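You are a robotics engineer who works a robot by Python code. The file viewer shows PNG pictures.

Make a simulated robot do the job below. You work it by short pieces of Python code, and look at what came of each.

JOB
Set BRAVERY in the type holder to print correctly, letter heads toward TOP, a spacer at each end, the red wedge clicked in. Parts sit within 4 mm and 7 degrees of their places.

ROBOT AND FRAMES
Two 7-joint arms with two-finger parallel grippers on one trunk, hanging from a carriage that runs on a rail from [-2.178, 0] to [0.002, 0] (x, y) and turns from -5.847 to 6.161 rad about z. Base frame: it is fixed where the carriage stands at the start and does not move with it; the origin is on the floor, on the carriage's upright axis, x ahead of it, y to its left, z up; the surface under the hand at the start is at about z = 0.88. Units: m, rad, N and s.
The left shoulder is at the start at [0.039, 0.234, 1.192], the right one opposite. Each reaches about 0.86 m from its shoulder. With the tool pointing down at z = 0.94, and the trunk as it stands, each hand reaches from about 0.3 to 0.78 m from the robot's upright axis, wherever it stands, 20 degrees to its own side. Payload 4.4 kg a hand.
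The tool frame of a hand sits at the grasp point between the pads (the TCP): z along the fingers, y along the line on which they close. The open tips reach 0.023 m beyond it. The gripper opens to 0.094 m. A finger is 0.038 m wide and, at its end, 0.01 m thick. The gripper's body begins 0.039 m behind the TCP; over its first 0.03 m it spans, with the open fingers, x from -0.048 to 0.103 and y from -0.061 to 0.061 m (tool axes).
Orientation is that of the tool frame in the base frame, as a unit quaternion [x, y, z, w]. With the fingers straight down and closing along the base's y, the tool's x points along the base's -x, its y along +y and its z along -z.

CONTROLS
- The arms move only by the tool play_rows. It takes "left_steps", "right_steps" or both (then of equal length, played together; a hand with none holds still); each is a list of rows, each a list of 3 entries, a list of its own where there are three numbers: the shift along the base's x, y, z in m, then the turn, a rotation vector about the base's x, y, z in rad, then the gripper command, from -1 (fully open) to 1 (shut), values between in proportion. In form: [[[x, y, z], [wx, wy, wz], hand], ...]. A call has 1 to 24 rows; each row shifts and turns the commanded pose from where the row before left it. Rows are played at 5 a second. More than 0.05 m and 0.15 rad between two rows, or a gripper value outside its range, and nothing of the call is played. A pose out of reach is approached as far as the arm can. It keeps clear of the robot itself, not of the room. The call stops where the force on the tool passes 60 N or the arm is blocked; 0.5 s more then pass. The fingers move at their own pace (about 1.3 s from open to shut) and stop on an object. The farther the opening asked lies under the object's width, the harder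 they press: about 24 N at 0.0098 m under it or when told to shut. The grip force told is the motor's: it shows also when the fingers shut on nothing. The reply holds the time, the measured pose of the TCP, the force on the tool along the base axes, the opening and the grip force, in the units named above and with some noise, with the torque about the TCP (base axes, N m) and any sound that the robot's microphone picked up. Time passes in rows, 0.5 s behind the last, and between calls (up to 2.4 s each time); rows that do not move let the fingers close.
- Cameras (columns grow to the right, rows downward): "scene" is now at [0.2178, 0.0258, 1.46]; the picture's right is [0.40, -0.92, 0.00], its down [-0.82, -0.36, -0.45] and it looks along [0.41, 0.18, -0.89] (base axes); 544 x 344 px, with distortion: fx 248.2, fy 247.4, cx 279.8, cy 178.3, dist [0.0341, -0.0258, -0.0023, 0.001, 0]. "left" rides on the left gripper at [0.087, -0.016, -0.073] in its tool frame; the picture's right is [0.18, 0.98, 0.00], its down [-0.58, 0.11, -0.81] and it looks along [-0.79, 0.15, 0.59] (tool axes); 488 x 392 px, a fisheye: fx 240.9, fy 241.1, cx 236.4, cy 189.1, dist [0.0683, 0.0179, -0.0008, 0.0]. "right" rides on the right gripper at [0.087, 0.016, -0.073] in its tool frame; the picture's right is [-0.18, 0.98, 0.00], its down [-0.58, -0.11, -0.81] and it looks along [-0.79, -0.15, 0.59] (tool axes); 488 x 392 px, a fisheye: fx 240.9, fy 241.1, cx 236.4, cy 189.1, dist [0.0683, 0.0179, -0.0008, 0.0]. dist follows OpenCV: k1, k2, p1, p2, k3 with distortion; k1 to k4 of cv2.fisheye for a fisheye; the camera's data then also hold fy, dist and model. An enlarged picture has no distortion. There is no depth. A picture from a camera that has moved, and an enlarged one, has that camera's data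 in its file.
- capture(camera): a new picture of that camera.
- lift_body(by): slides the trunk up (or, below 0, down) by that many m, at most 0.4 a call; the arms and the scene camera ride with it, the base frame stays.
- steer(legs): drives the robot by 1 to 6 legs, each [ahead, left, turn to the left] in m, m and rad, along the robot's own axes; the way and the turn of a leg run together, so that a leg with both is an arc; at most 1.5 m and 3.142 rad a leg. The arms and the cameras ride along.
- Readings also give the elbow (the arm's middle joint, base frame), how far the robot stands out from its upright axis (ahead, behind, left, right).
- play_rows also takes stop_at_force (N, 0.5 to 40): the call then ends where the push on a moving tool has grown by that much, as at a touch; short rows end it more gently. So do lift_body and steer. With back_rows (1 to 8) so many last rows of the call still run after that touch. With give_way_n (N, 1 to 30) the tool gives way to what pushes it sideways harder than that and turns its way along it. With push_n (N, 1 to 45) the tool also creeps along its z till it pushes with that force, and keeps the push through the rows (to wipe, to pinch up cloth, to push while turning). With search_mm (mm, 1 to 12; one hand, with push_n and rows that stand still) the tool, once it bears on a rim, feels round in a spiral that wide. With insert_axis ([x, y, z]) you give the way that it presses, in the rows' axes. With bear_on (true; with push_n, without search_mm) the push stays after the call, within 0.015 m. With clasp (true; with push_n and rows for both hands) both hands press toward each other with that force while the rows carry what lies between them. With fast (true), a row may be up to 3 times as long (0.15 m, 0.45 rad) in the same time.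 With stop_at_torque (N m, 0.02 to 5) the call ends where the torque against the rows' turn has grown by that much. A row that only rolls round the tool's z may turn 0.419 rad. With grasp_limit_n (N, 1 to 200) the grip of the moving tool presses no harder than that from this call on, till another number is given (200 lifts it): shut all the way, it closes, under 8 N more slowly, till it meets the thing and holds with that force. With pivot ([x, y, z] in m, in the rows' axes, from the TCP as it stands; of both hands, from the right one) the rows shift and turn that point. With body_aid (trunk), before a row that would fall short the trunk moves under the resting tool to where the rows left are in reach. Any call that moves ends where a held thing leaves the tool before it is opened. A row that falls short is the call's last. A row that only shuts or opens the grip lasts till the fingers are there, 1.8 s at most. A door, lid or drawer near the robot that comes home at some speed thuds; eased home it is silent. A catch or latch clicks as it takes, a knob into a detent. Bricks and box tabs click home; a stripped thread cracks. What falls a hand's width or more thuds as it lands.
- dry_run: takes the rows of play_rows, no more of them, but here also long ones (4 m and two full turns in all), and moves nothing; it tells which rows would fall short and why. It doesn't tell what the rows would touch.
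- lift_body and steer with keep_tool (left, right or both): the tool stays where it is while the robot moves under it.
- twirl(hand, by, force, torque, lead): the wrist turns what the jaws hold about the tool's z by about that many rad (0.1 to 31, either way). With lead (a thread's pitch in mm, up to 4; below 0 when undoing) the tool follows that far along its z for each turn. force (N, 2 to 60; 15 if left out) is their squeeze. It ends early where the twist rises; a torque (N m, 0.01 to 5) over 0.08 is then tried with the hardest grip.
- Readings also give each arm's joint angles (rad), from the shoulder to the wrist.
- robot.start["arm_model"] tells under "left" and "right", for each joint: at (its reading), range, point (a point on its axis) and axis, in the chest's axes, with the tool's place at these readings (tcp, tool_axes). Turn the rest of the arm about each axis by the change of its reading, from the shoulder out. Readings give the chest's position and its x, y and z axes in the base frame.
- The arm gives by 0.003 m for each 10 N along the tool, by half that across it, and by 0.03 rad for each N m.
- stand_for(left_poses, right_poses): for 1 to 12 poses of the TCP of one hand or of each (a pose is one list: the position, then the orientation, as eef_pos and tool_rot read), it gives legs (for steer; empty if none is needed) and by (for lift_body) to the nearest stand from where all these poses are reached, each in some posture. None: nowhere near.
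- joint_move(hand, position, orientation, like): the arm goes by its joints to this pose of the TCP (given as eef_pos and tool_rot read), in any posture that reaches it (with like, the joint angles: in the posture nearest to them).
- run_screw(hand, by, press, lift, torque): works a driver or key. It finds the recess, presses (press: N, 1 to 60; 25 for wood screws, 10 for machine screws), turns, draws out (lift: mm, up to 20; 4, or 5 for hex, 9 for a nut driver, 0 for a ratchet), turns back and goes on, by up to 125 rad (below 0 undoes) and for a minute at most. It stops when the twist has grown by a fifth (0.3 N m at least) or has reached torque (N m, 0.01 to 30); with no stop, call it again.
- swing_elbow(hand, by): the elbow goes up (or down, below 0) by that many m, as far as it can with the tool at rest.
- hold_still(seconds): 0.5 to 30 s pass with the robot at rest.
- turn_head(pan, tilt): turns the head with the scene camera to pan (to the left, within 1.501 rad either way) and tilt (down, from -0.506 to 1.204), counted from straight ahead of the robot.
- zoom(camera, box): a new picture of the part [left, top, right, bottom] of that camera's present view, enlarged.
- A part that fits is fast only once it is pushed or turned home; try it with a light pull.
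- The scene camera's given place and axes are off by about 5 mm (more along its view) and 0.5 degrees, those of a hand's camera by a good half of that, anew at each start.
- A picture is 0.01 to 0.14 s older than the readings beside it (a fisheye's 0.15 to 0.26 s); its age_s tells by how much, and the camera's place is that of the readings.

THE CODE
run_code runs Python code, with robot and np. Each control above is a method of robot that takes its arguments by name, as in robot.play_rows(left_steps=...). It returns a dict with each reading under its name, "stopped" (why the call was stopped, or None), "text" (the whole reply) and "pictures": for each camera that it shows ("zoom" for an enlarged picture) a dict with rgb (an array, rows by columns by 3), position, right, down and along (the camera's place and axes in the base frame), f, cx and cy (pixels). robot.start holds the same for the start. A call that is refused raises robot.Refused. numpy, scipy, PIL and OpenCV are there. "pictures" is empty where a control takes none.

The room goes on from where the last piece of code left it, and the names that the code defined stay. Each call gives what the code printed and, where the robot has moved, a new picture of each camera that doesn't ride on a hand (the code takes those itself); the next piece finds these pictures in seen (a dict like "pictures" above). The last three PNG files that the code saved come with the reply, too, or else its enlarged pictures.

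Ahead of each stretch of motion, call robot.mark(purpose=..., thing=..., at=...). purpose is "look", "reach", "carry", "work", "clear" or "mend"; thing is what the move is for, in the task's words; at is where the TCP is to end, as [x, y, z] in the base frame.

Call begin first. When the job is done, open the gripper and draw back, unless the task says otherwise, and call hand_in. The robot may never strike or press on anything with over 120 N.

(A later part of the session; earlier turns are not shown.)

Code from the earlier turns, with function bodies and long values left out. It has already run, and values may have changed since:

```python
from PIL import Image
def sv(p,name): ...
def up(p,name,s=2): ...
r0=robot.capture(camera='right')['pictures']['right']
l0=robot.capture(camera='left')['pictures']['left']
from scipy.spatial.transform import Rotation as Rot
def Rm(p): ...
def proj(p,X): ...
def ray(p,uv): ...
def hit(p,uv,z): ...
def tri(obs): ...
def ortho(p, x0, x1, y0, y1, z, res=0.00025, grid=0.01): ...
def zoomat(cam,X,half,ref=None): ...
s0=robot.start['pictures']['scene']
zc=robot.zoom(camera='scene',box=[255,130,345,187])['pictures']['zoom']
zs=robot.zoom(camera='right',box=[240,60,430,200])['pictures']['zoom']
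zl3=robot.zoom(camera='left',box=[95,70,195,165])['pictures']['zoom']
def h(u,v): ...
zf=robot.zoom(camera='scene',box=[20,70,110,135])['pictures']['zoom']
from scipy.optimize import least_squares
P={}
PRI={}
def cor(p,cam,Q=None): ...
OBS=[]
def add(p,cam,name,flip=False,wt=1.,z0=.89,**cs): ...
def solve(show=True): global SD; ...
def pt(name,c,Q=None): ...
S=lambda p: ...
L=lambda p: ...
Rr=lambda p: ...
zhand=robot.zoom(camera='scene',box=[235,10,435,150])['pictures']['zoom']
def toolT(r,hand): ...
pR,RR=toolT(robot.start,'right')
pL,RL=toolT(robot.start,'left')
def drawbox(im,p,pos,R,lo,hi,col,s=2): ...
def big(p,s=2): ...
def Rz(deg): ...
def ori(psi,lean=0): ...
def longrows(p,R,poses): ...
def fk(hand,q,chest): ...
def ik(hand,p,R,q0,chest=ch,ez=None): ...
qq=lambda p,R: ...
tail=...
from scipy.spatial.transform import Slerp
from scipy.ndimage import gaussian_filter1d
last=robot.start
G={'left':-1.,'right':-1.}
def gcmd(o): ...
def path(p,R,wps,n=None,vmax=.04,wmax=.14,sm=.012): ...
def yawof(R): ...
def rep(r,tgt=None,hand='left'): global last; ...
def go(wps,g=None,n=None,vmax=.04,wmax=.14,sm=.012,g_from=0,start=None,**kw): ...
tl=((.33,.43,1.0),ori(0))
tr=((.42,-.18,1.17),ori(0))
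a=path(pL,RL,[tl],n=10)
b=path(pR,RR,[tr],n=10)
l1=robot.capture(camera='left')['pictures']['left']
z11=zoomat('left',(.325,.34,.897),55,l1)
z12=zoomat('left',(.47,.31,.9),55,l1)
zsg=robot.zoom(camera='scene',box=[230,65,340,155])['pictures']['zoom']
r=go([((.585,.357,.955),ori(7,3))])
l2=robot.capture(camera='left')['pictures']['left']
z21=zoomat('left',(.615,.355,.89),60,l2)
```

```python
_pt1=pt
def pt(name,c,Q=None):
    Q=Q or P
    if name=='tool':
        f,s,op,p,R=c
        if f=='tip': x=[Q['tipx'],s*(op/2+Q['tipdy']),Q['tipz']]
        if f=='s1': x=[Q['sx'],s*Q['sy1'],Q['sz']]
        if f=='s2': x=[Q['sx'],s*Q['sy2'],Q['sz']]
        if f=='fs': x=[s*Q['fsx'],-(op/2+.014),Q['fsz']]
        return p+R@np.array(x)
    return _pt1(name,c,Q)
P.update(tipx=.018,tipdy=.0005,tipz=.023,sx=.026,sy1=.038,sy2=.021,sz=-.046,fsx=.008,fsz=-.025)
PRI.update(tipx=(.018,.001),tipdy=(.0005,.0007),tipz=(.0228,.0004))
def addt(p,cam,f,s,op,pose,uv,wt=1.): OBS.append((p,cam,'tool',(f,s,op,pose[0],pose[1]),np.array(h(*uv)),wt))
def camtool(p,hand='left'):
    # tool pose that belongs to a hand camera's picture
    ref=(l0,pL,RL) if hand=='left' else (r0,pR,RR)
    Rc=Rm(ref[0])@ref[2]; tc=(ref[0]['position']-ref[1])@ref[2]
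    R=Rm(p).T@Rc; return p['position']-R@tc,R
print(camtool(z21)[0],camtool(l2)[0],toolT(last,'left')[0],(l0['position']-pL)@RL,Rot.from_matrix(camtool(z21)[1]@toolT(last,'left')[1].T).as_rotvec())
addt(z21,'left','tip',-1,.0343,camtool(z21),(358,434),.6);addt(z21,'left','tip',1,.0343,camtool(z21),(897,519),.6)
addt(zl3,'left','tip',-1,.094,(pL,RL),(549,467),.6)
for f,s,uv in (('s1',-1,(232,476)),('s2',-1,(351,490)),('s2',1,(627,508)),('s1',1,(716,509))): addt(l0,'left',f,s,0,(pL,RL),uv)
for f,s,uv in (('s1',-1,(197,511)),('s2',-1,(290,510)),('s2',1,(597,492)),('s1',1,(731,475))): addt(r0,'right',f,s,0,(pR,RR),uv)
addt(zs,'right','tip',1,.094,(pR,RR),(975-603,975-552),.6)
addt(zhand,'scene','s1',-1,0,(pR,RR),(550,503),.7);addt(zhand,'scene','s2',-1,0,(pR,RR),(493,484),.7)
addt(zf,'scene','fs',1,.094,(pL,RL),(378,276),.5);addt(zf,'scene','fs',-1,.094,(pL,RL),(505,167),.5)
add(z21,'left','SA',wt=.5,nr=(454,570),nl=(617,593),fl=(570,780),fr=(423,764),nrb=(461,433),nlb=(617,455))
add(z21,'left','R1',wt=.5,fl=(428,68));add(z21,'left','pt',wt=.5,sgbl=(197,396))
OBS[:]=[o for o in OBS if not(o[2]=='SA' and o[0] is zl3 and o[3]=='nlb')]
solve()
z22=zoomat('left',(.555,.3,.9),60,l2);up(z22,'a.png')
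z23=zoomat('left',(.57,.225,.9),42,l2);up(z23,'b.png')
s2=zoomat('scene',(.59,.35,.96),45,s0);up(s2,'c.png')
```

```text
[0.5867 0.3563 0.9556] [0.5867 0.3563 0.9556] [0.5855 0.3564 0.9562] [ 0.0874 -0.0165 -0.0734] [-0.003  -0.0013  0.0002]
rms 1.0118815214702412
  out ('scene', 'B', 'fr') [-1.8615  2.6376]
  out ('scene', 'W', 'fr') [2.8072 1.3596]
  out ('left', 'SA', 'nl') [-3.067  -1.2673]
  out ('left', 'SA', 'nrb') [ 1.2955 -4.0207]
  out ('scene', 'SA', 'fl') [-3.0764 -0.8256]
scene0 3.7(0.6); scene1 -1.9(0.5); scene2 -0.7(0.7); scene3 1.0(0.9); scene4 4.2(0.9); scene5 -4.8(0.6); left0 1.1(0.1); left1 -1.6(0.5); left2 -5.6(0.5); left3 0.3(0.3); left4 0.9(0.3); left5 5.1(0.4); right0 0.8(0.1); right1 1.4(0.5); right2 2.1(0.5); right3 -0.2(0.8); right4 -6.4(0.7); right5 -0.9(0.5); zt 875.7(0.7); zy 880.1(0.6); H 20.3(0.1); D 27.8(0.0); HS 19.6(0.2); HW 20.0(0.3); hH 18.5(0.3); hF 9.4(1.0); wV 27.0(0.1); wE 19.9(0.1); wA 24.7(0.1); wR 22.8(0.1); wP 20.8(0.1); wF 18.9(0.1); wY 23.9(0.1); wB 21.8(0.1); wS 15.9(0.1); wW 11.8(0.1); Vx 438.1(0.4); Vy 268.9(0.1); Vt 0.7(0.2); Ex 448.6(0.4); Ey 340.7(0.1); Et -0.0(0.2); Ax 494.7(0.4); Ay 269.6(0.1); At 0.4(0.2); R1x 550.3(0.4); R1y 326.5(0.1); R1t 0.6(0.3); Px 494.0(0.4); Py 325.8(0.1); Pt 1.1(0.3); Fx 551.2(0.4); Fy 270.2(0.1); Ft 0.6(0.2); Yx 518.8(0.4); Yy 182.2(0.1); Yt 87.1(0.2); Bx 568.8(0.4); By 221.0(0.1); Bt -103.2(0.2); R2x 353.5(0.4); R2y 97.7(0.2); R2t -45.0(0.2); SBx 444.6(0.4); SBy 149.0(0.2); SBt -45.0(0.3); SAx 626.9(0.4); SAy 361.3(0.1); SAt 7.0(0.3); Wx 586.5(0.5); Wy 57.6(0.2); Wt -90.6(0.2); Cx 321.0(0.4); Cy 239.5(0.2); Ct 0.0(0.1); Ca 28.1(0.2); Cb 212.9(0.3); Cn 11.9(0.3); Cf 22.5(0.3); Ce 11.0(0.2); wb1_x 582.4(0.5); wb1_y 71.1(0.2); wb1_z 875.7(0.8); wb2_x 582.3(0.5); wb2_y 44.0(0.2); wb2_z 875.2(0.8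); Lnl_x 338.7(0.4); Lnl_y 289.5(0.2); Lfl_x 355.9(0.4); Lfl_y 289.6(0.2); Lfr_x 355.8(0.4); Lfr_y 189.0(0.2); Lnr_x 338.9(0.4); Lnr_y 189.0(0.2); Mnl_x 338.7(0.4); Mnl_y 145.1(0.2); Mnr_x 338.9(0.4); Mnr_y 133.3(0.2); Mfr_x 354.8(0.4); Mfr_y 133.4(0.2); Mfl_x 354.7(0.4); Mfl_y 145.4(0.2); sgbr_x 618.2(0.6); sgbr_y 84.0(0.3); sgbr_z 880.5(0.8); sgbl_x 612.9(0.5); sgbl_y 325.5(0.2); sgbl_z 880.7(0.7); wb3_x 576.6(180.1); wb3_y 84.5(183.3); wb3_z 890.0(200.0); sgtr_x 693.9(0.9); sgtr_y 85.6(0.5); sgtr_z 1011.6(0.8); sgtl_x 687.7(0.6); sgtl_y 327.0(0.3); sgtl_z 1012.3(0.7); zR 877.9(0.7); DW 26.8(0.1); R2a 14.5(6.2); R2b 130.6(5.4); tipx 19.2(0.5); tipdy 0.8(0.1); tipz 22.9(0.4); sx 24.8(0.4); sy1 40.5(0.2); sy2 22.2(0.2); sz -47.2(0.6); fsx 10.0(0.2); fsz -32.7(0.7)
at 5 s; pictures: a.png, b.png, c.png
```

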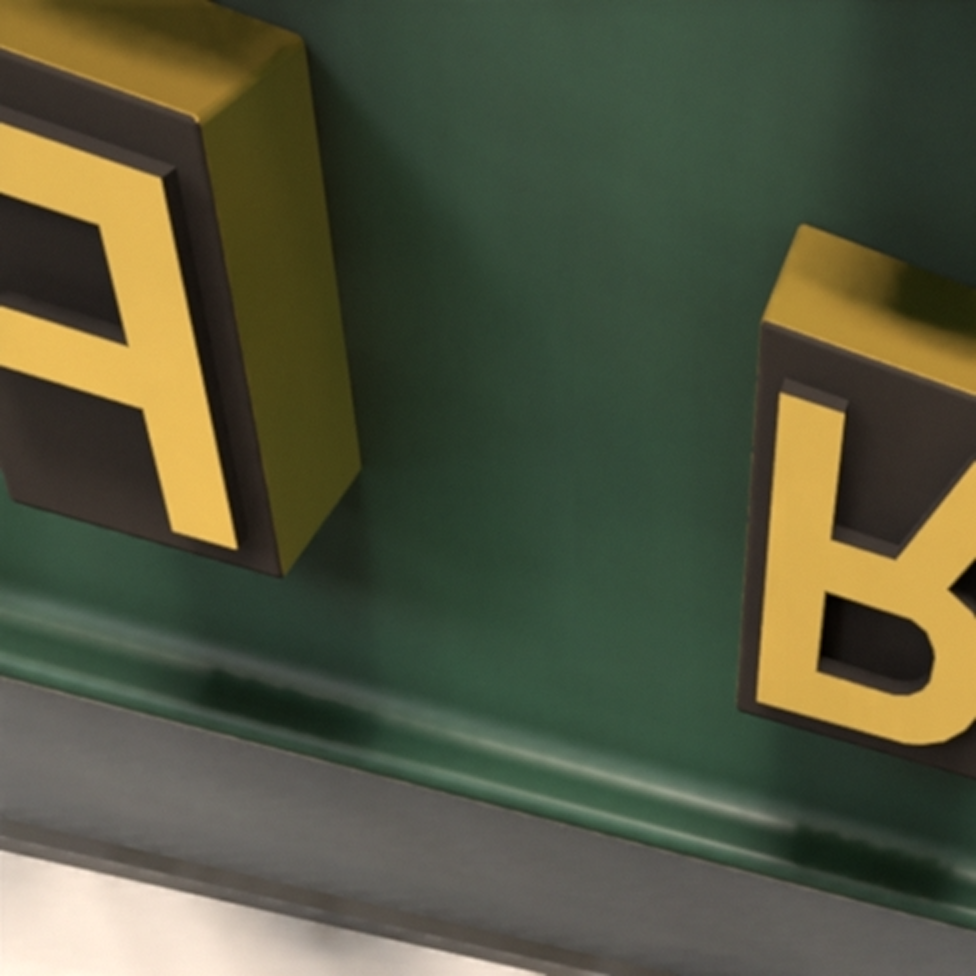

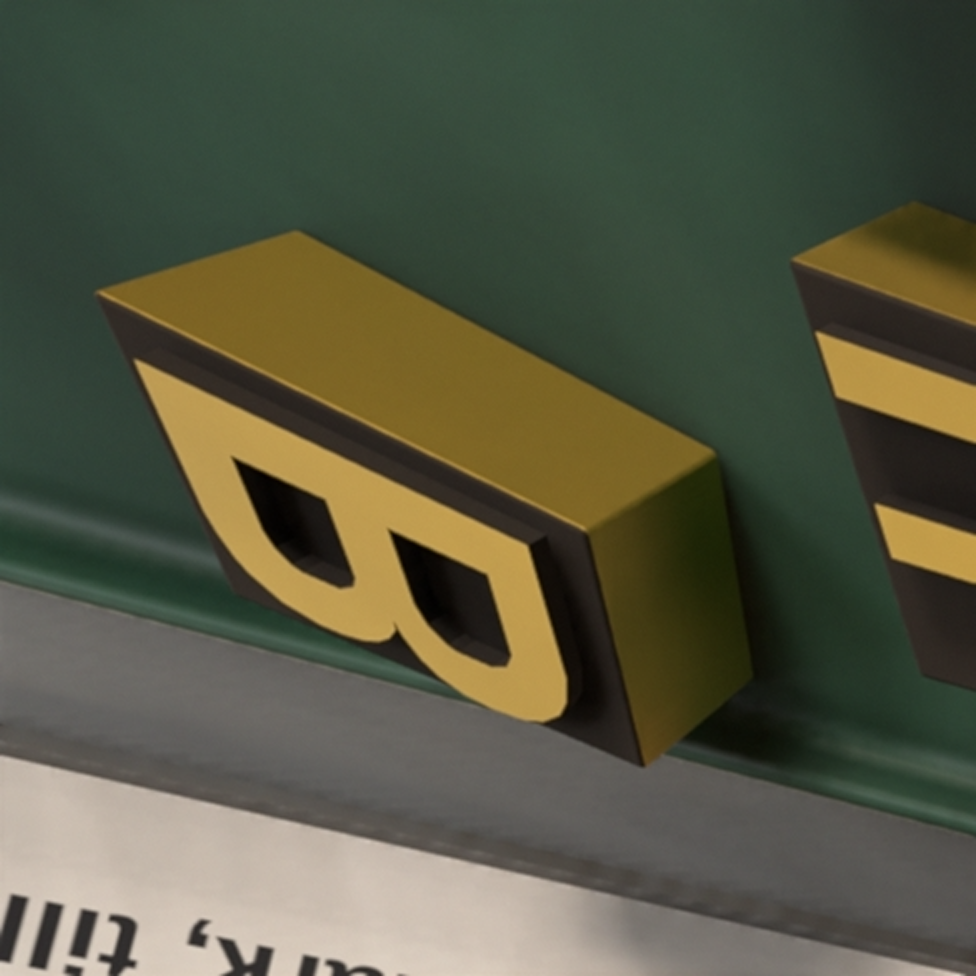

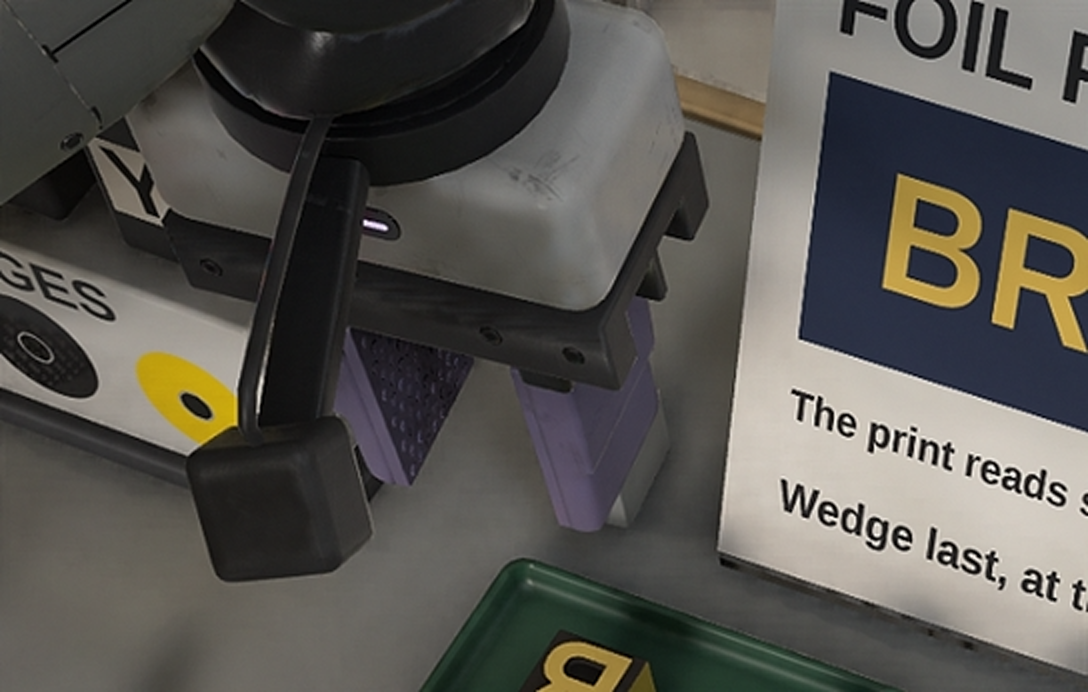

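```python
def vkey(p,cam): return cam+'_%.4f_%.4f_%.4f_%.3f'%(*p['position'],p['right'][0])
def cor(p,cam,Q=None):
    Q=Q or P
    e=np.array([Q[f'{cam}{i}'] for i in range(6)]); R=Rm(p)
    k=vkey(p,cam)
    if '#'+k+'0' in Q: e=e+np.array([Q[f'#{k}{i}'] for i in range(6)])
    R2=Rot.from_rotvec(e[3:]).as_matrix().T@R
    q=dict(p);q['position']=p['position']+e[:3]@R;q['right'],q['down'],q['along']=R2
    return q
from scipy.sparse import lil_matrix
class Rec(dict):
    def __getitem__(s,k): s.used.add(k); return dict.__getitem__(s,k)
def solve(show=None):
    groups={}
    for i,o in enumerate(OBS):
        groups.setdefault((id(o[0]),o[1]),[]).append(i)
        if o[1]!='scene':
            k=vkey(o[0],o[1])
            for j in range(6):
                if f'#{k}{j}' not in P: P[f'#{k}{j}']=0.;PRI[f'#{k}{j}']=(0,.0003 if j<3 else .001)
    keys=list(P);ix={k:i for i,k in enumerate(keys)}
    def gres(cam,idx,Q):
        q=cor(OBS[idx[0]][0],cam,Q)
        X=np.array([pt(OBS[i][2],OBS[i][3],Q) for i in idx])
        return ((proj(q,X)-np.array([OBS[i][4] for i in idx]))*np.array([OBS[i][5] for i in idx])[:,None]/0.6).ravel()
    for it in range(4):
        A=np.eye(len(keys))*1.;b=np.zeros(len(keys));allr=[];outs=[]
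        for k,(m,s) in PRI.items(): A[ix[k],ix[k]]+=1/s**2;b[ix[k]]+=(P[k]-m)/s**2
        for (_,cam),idx in groups.items():
            Q=Rec(P);Q.used=set();r=gres(cam,idx,Q);us=list(Q.used);Q=dict(P);J=[]
            for k in us:
                Q[k]+=1e-6;J.append((gres(cam,idx,Q)-r)/1e-6);Q[k]-=1e-6
            J=np.array(J).T;w=1/np.sqrt(np.maximum(1,np.abs(r)/2));ii=[ix[k] for k in us]
            A[np.ix_(ii,ii)]+=(J*w[:,None]).T@(J*w[:,None]);b[ii]+=J.T@(r*w*w);allr+=list(r)
            outs+=[(cam,OBS[i][2],OBS[i][3][:3],e.round(1)) for i,e in zip(idx,r.reshape(-1,2)) if np.hypot(*e)>3]
        d=np.linalg.solve(A,-b)
        for k in keys: P[k]+=d[ix[k]]
    sd=dict(zip(keys,np.sqrt(np.diag(np.linalg.inv(A)))))
    print('rms',np.sqrt(np.mean(np.square(allr))),outs)
    print('; '.join('%s %.1f(%.1f)'%((k,np.degrees(P[k]),np.degrees(sd[k])) if (k[-1]=='t' and k!='zt') else (k,P[k]*1e3,sd[k]*1e3)) for k in (show or keys) if k[0]!='#'))
add(z22,'left','F',wt=.5,nl=(198,122),fl=(283,577),fr=(14,501),nlb=(303,41),flb=(362,468))
add(z22,'left','R1',wt=.5,nr=(762,321),fr=(737,711),nrb=(803,223))
add(z23,'left','B',wt=.5,fr=(96,293),nr=(587,532),nl=(644,767),frb=(297,230),nrb=(717,452),nlb=(754,676))
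add(z23,'left','F',wt=.5,nr=(791,262),nrb=(913,201))
tp=camtool(l2)
addt(s2,'scene','s1',-1,0,tp,(574,356),.5);addt(s2,'scene','s2',-1,0,tp,(490,336),.5);addt(s2,'scene','s1',1,0,tp,(211,267),.5);addt(s2,'scene','tip',1,.0343,tp,(411,485),.5);addt(s2,'scene','tip',-1,.0343,tp,(560,525),.5)
solve()
cap=robot.capture(camera='left');print(cap.keys(),cap['text'])
im=np.hstack([ortho(L(z23),.55,.59,.2,.24,P['zy']+.022,.0001,0),ortho(S(zc),.55,.59,.2,.24,P['zy']+.022,.0001,0)])
Image.fromarray(im).save('a.png')
```

```text
rms 0.8404247919691464 [('left', 'SA', 'nl', array([-3.9, -1.4])), ('left', 'SA', 'nrb', array([ 1. , -4.1])), ('scene', 'B', 'fr', array([-1.5,  2.7])), ('scene', 'SA', 'fl', array([-3.1, -0.2]))]
scene0 3.3(0.6); scene1 -2.4(0.6); scene2 -0.2(0.7); scene3 1.5(1.0); scene4 3.2(1.0); scene5 -4.9(0.8); left0 1.3(0.2); left1 -0.9(0.6); left2 -5.7(0.5); left3 -0.7(0.9); left4 -3.4(0.9); left5 1.2(1.0); right0 0.1(0.3); right1 2.0(0.6); right2 1.1(0.6); right3 0.9(1.4); right4 -2.6(1.3); right5 0.8(1.2); zt 879.9(0.7); zy 884.2(0.7); H 20.1(0.1); D 27.7(0.0); HS 19.4(0.2); HW 20.7(0.4); hH 18.1(0.3); hF 8.8(1.0); wV 26.8(0.1); wE 19.7(0.1); wA 24.6(0.1); wR 22.7(0.1); wP 20.7(0.1); wF 18.7(0.1); wY 23.8(0.1); wB 21.6(0.1); wS 15.7(0.1); wW 11.7(0.1); Vx 437.0(0.4); Vy 268.6(0.1); Vt 0.7(0.2); Ex 447.3(0.4); Ey 339.9(0.1); Et -0.0(0.2); Ax 493.2(0.4); Ay 269.2(0.1); At 0.4(0.2); R1x 548.5(0.4); R1y 325.8(0.1); R1t 0.7(0.2); Px 492.4(0.4); Py 325.2(0.1); Pt 1.2(0.3); Fx 549.3(0.4); Fy 269.8(0.1); Ft 0.7(0.2); Yx 517.2(0.4); Yy 182.4(0.1); Yt 87.1(0.2); Bx 566.8(0.5); By 220.9(0.2); Bt -103.2(0.2); R2x 352.9(0.4); R2y 98.5(0.2); R2t -45.0(0.2); SBx 443.4(0.4); SBy 149.4(0.2); SBt -45.0(0.3); SAx 624.1(0.5); SAy 360.2(0.2); SAt 7.2(0.3); Wx 583.8(0.5); Wy 58.9(0.2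); Wt -90.6(0.2); Cx 320.7(0.4); Cy 239.4(0.2); Ct 0.0(0.1); Ca 27.8(0.2); Cb 211.9(0.3); Cn 11.9(0.3); Cf 22.3(0.3); Ce 10.9(0.2); wb1_x 579.8(0.6); wb1_y 72.3(0.3); wb1_z 880.9(0.8); wb2_x 579.5(0.6); wb2_y 45.6(0.3); wb2_z 880.5(0.8); Lnl_x 338.4(0.4); Lnl_y 289.3(0.2); Lfl_x 355.4(0.4); Lfl_y 289.3(0.2); Lfr_x 355.3(0.4); Lfr_y 189.2(0.3); Lnr_x 338.5(0.4); Lnr_y 189.2(0.3); Mnl_x 338.3(0.4); Mnl_y 145.5(0.3); Mnr_x 338.5(0.4); Mnr_y 133.8(0.3); Mfr_x 354.3(0.5); Mfr_y 133.8(0.3); Mfl_x 354.1(0.4); Mfl_y 145.8(0.3); sgbr_x 615.3(0.6); sgbr_y 85.0(0.3); sgbr_z 885.5(0.8); sgbl_x 610.6(0.5); sgbl_y 324.9(0.2); sgbl_z 884.6(0.8); wb3_x 578.7(172.1); wb3_y 81.0(176.2); wb3_z 890.0(190.1); sgtr_x 690.9(0.9); sgtr_y 86.5(0.5); sgtr_z 1015.1(0.8); sgtl_x 685.5(0.6); sgtl_y 326.6(0.3); sgtl_z 1014.9(0.7); zR 882.2(0.7); DW 26.5(0.1); R2a 12.8(6.2); R2b 129.7(5.4); tipx 18.7(0.5); tipdy 1.0(0.1); tipz 22.9(0.4); sx 26.4(0.4); sy1 39.6(0.2); sy2 21.7(0.1); sz -48.5(0.7); fsx 9.9(0.2); fsz -33.5(0.8)
dict_keys(['stopped', 'text', 'taken', 'pictures']) taken
at 5 s; pictures: a.png
```

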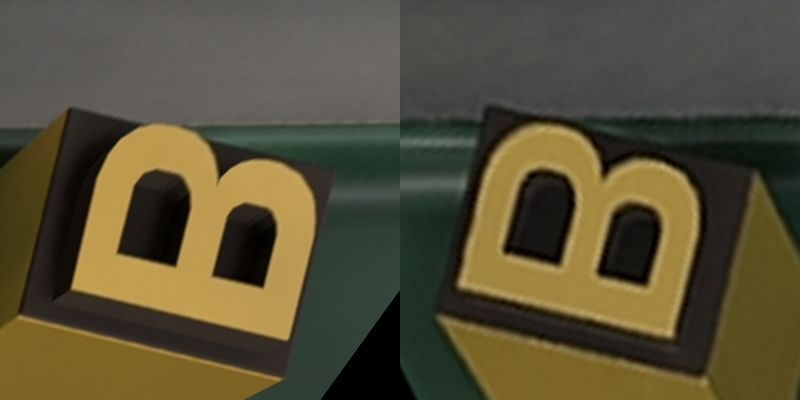

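```python
def now():
    global lp
    lp=robot.capture(camera='left')['pictures']['left'];return camtool(lp)
for uv in ((0,541),(650,657)):
    q=L(z11);d=ray(q,h(*uv))[0];X=hit(q,h(uv[0],578+(689-578)*uv[0]/659),P['zt']+P['hH'])[0];t=(X[0]-q['position'][0])/d[0];print(X,q['position']+t*d)
def signclear(p,R):
    a,b,c=pt('pt','sgbl'),pt('pt','sgbr'),pt('pt','sgtl');n=np.cross(b-a,c-a);n/=np.linalg.norm(n);n*=-np.sign(n[0])
    import itertools
    out=[]
    for lo,hi in (((-.028,-.05,-.09),(.028,.05,-.039)),((-.048,-.035,-.1),(0,.035,-.058)),((.07,-.036,-.1),(.112,.004,-.068)),((.07,-.036,-.07),(.103,.004,-.055))):
        X=p+np.array(list(itertools.product(*zip(lo,hi))))@R.T;out.append(((X-a)@n).min())
    return np.array(out)
Rg=ori(7.2,3);top=np.array([P['SAx'],P['SAy'],.8998])
pg=top+[0,0,-.007]-Rg@np.array([-.011,0,.023]);print(pg,signclear(pg,Rg))
st=now();print(st[0])
r=go([(pg+[-.004,0,.016],Rg),(pg,Rg)],vmax=.015,sm=.005,start=st)
st=now();print(st[0]-pg,Rot.from_matrix(st[1]@Rg.T).as_rotvec())
z31=zoomat('left',top,70,lp);up(z31,'a.png')
s3=zoomat('scene',(.61,.35,.93),45,s0);up(s3,'b.png')
```

```text
[0.3348 0.2725 0.898 ] [0.3348 0.2683 0.8898]
[0.3341 0.3445 0.898 ] [0.3341 0.3424 0.8908]
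[0.612  0.3587 0.9152] [0.0066 0.0016 0.1054 0.0984]
[0.5867 0.3563 0.9556]
t 6.4 stop None p [0.6106 0.3586 0.9158] yaw 6.99 z [ 0.05   0.003 -0.999] F [-0.6, -0.3, 1.3] M [0.0, 0.01, -0.03] open 0.0343 gf 0.1
   err mm [-1.41 -0.11  0.61] mrad [-3.3  2.1 -3.7] q [0.976, 0.724, -0.864, 1.337, 1.054, -1.679, 0.536] el [0.2936, 0.4652, 1.0394] ch [-0.0023, -0.0007, 1.1918]
    {"left joints allow a turn about the tool's z of": [3.491, -2.793]}
[-0.0018  0.001   0.0004] [-0.0025  0.0008 -0.005 ]
at 6 s; pictures: scene, a.png, b.png
```

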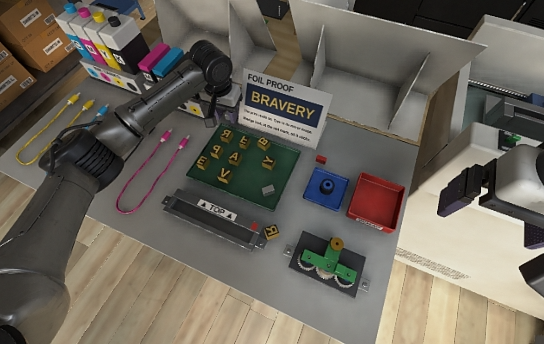

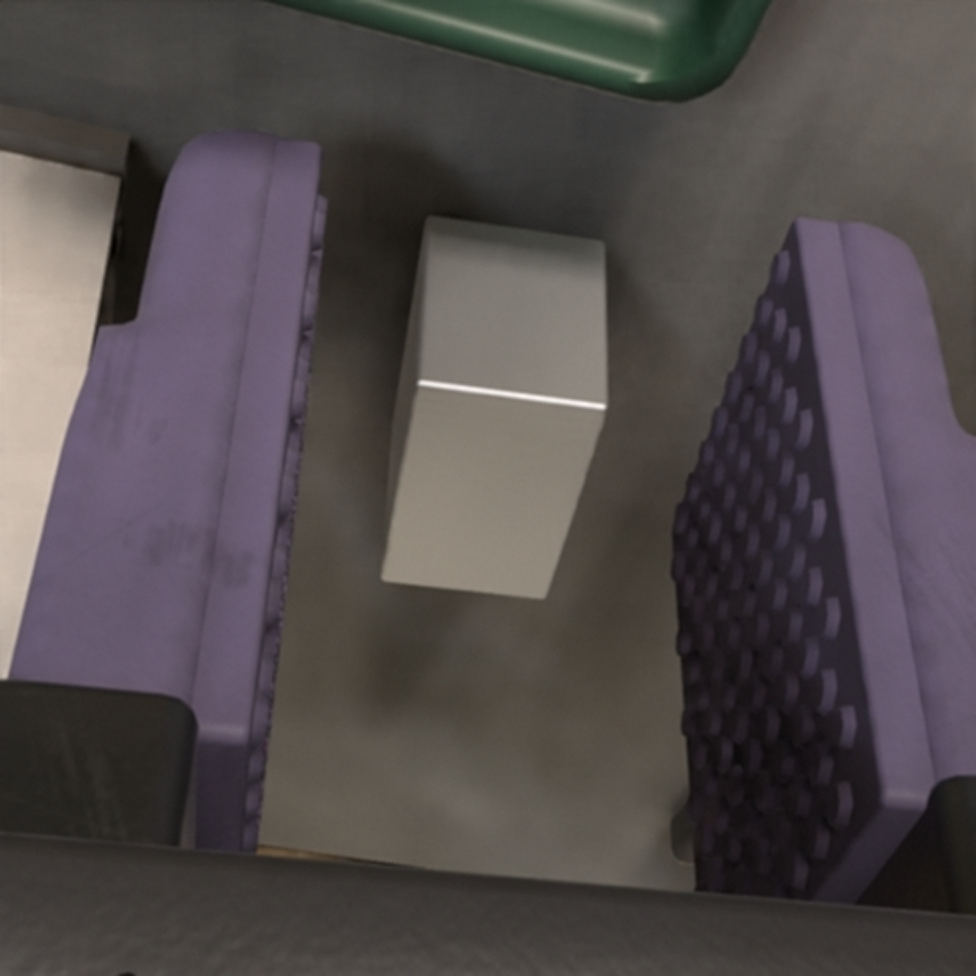

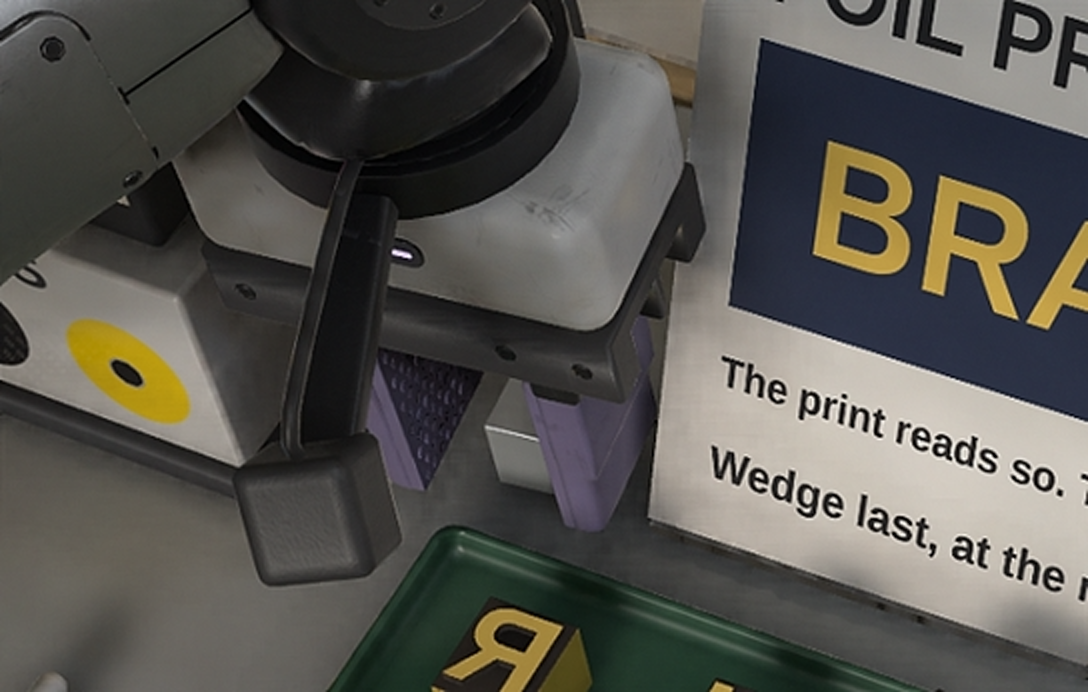

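```python
def lc(c,D,w,H): return np.array([(1 if c[0]=='f' else -1)*D/2,(1 if c[1]=='l' else -1)*w/2,-H if len(c)>2 else 0])
def fitbox(views,c0,R0_,w,D=.0277,H=.02,sig=(.01,.01,.002,.01,.01,.1)):
    def f(v):
        c=c0+v[:3];R=Rot.from_rotvec(v[3:]).as_matrix()@R0_
        return np.r_[np.concatenate([(proj(q,c+R@lc(k,D,w,H))-h(*uv))/.8 for q,cs in views for k,uv in cs.items()]),v/np.array(sig)]
    s=least_squares(f,np.zeros(6),x_scale=.001);c=c0+s.x[:3];R=Rot.from_rotvec(s.x[3:]).as_matrix()@R0_
    print('box',c,'rpy',Rot.from_matrix(R).as_euler('xyz',degrees=True).round(2),'rms %.2f'%np.sqrt(np.mean(s.fun[:-6]**2)));return c,R
cs=dict(nr=(418,382),nl=(607,407),fl=(545,599),fr=(382,580),nrb=(427,215),nlb=(605,241))
c,Rb=fitbox([(L(z31),cs)],top,Rz(7.2),.0157)
print('in tool',(c-st[0])@st[1])
add(z31,'left','SA',wt=.4,**cs);add(z31,'left','pt',wt=.4,sgbl=(120,177))
tp=camtool(z31)
addt(s3,'scene','s1',-1,0,tp,(583,372),.5);addt(s3,'scene','s2',-1,0,tp,(505,353),.5);addt(s3,'scene','s1',1,0,tp,(246,291),.5);addt(s3,'scene','tip',1,.0343,tp,(424,489),.5);addt(s3,'scene','tip',-1,.0343,tp,(563,525),.5)
if abs(((c-st[0])@st[1])[1])<.002:
    G['left']=1.
    r=robot.play_rows(left_steps=[[[0,0,0],[0,0,0],1]],grasp_limit_n=12);rep(r)
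    st=now();z32=zoomat('left',top,70,lp);up(z32,'a.png');print(st[0])
```

```text
box [0.624  0.3604 0.8983] rpy [-0.01 -0.38  6.96] rms 0.54
in tool [-0.0129 -0.0009  0.018 ]
t 8.0 stop None p [0.6106 0.3585 0.9157] yaw 6.99 z [ 0.054  0.005 -0.999] F [-0.2, 0.1, 0.7] M [0.02, 0.03, 0.02] open 0.0154 gf 11.7
    {'left_mean force': [0.08, 0.05, 0.14], 'right_mean force': [-0.2, 0.0, 0.2], "left joints allow a turn about the tool's z of": [3.491, -2.793]}
[0.6102 0.3596 0.9155]
at 8 s; pictures: scene, a.png
```

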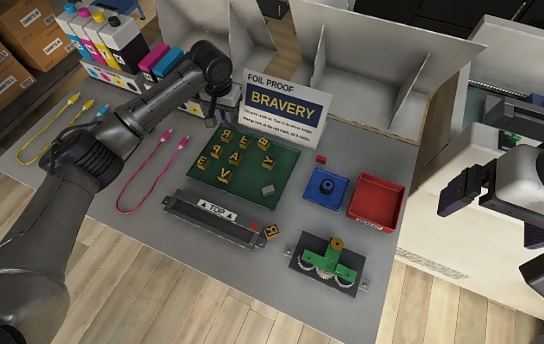

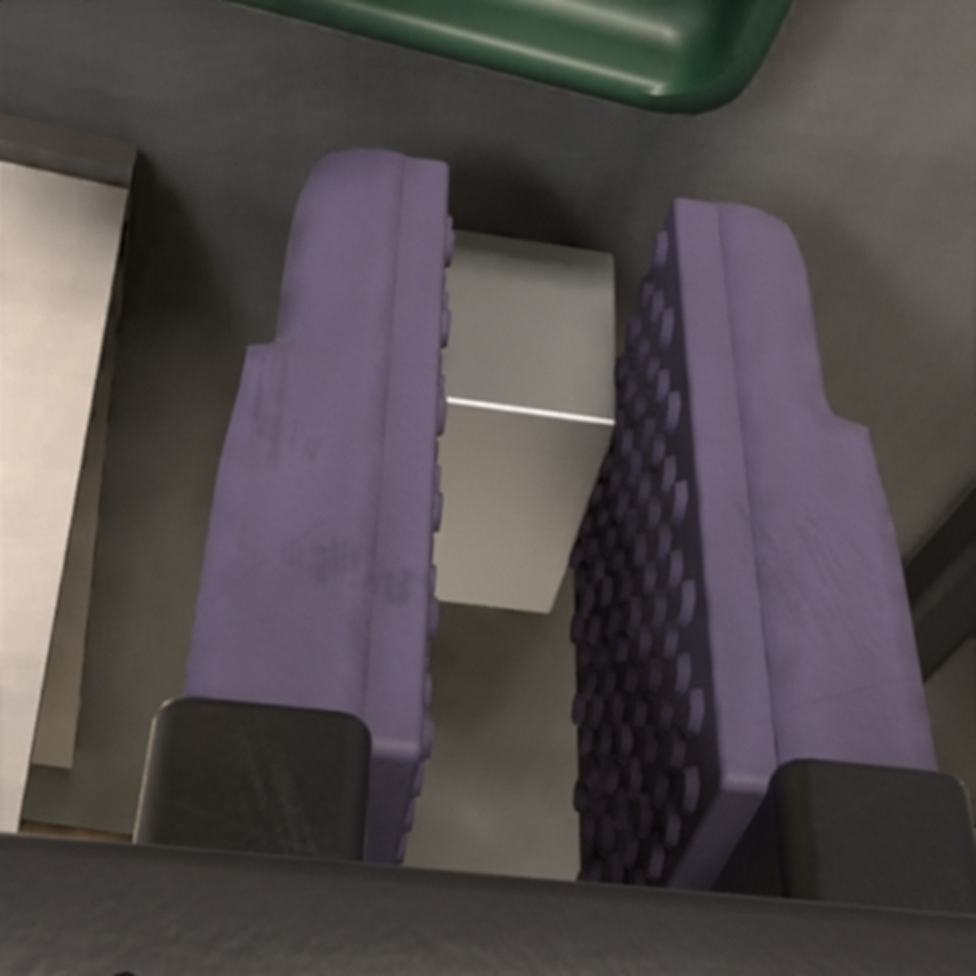

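```python
print(camtool(l1)[0])
def meas(): return toolT(last,'left')
CMD=[np.array([.6108,.3593,.9152]),meas()[1]]
def mv(wps,**kw):
    r=go(wps,start=tuple(CMD),**kw)
    CMD[:]=meas() if r['stopped'] else [np.array(wps[-1][0],float),wps[-1][1]]
    return r
ct=np.array([-.0129,0,.018])
Rp=ori(0,3);ctop=np.array([.3207,.3345,.923]);ph=ctop-Rp@ct;print(ph)
robot.mark(purpose='carry',thing='spacer',at=[float(ph[0]),.337,.926])
r=mv([((.598,.358,.965),Rg),((.34,.337,.965),Rp),(ph,Rp)],sm=.012)
st=now();print(st[0]);up(lp,'c.png')
z41=zoomat('left',(.321,.333,.905),70,lp);up(z41,'a.png')
s4=zoomat('scene',(.32,.333,.915),30,s0);up(s4,'b.png')
```

```text
[0.3287 0.4308 0.9996]
[0.3069 0.3345 0.9403]
t 9.6 stop stopped in row 5 (left hand): the held thing left the tool; the commanded pose is now the measured one p [0.5276 0.3521 0.9657] yaw 5.38 z [ 0.052  0.002 -0.999] F [-0.6, -0.2, 0.3] M [0.03, 0.0, 0.01] open 0.0 gf 7.3
   err mm [220.72  17.6   25.4 ] mrad [-2.5  0.3 94. ] q [0.887, 0.897, -0.778, 1.744, 1.161, -1.803, 0.712] el [0.2456, 0.5128, 1.0526] ch [-0.0026, -0.0005, 1.1918]
    {"left joints allow a turn about the tool's z of": [3.665, -2.269], 'stopped in row 5 (left hand)': 'the held thing left the tool; the commanded pose is now the measured one'}
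[0.5282 0.3516 0.9644]
at 10 s; pictures: scene, c.png, a.png, b.png
```

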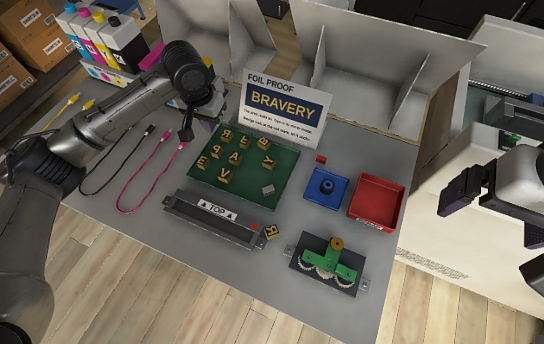

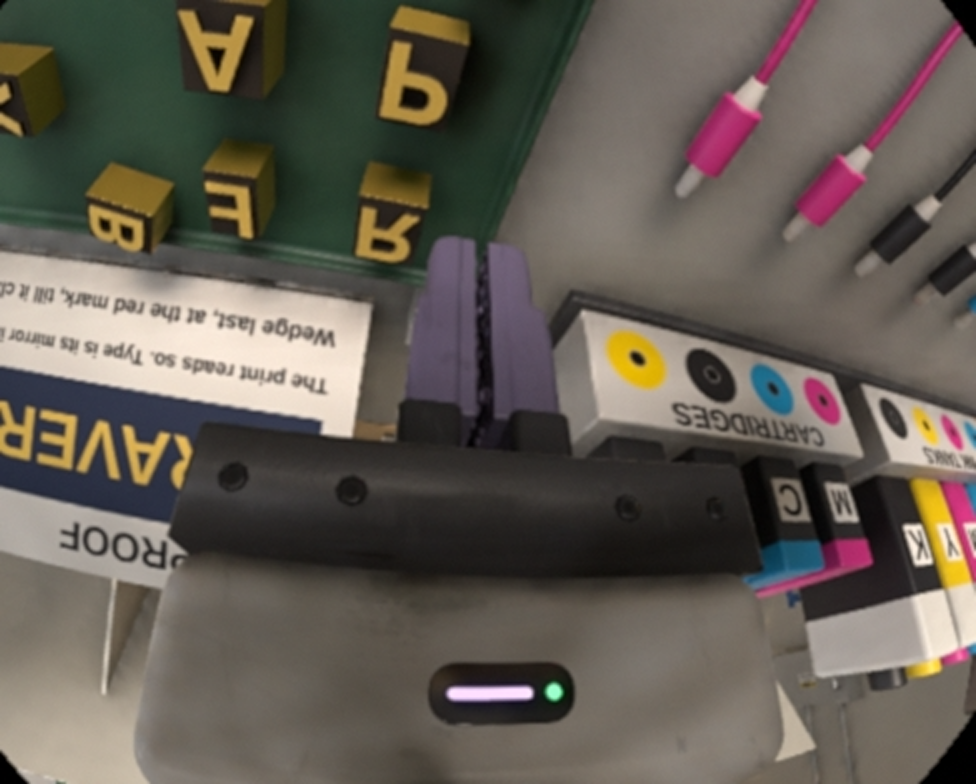

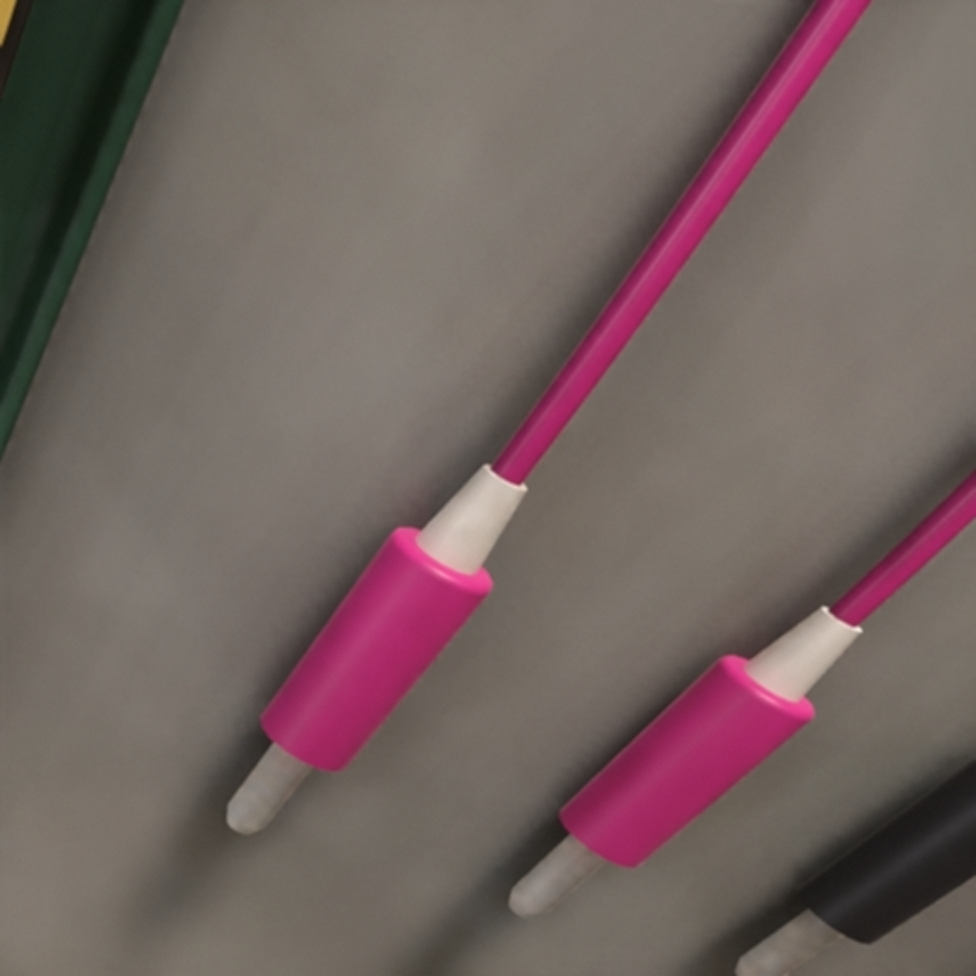

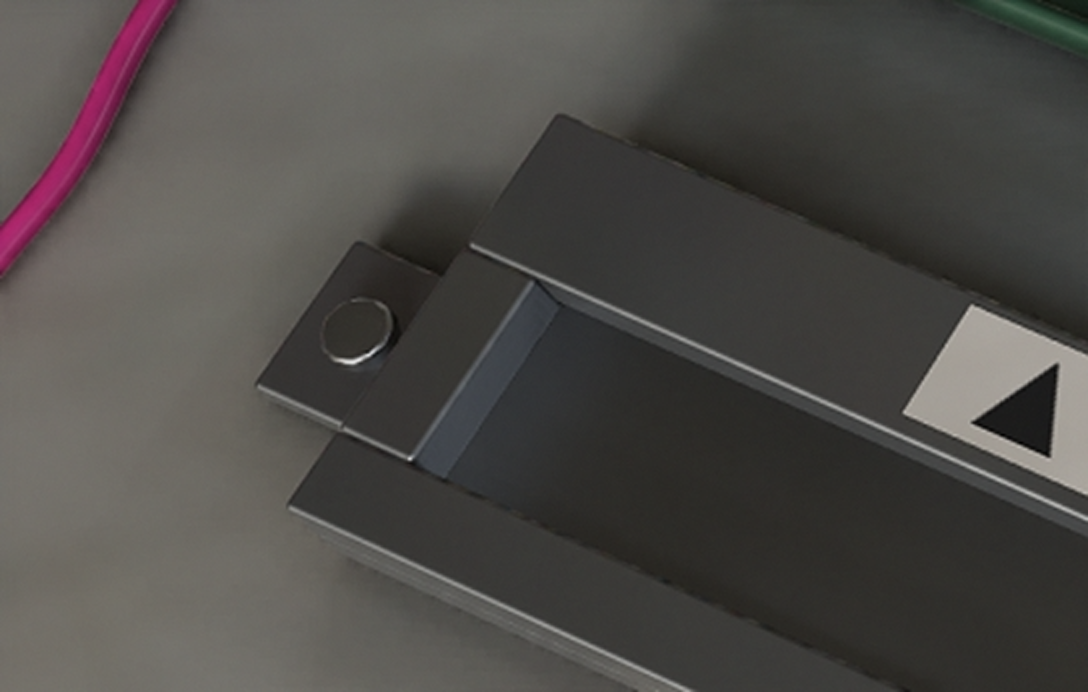

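```python
print(r['text'])
z51=zoomat('left',(.615,.36,.89),40,lp);up(z51,'a.png')
rr=robot.capture(camera='right')['pictures']['right'];print(proj(rr,np.array([.615,.36,.89])))
z52=zoomat('right',(.615,.36,.89),30,rr);up(z52,'b.png')
s5=zoomat('scene',(.6,.36,.89),35,s0);up(s5,'c.png')
```

```text
clock: 9.6
left_eef_pos: [0.5276, 0.3521, 0.9657]
left_tool_rot: [-0.047, 0.999, 0.0, 0.026]
left_contact_force: [-0.6, -0.2, 0.3]
left_moment: [0.03, 0.0, 0.01]
left_opening: 0.0
left_grip_force: 7.3
left_joint angles: [0.887, 0.897, -0.778, 1.744, 1.161, -1.803, 0.712]
left_elbow: [0.2456, 0.5128, 1.0526]
right_eef_pos: [0.4197, -0.1791, 1.1686]
right_tool_rot: [0.001, 1.0, 0.0, 0.001]
right_contact_force: [-0.8, 0.8, -0.4]
right_moment: [-0.04, 0.01, 0.0]
right_opening: 0.0938
right_grip_force: 0.1
right_joint angles: [1.752, 0.792, -1.363, 2.086, 1.852, -1.796, 1.339]
right_elbow: [0.3207, -0.4816, 1.2491]
left joints allow a turn about the tool's z of: [3.665, -2.269]
trunk travel left (down, up): [-0.329, 0.441]
robot x, y, heading: [-0.0036, -0.0013, -0.002]
stands out: [0.579, 0.094, 0.597, 0.551]
chest position: [-0.0026, -0.0005, 1.1918]
chest axes: [[1.0, 0.0, -0.0002], [0.0, 1.0, 0.0001], [0.0002, -0.0001, 1.0]]
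head pan, tilt: [0.41, 1.101]
stopped in row 5 (left hand): the held thing left the tool; the commanded pose is now the measured one
[495.9002 108.5517]
at 10 s; pictures: a.png, b.png, c.png
```

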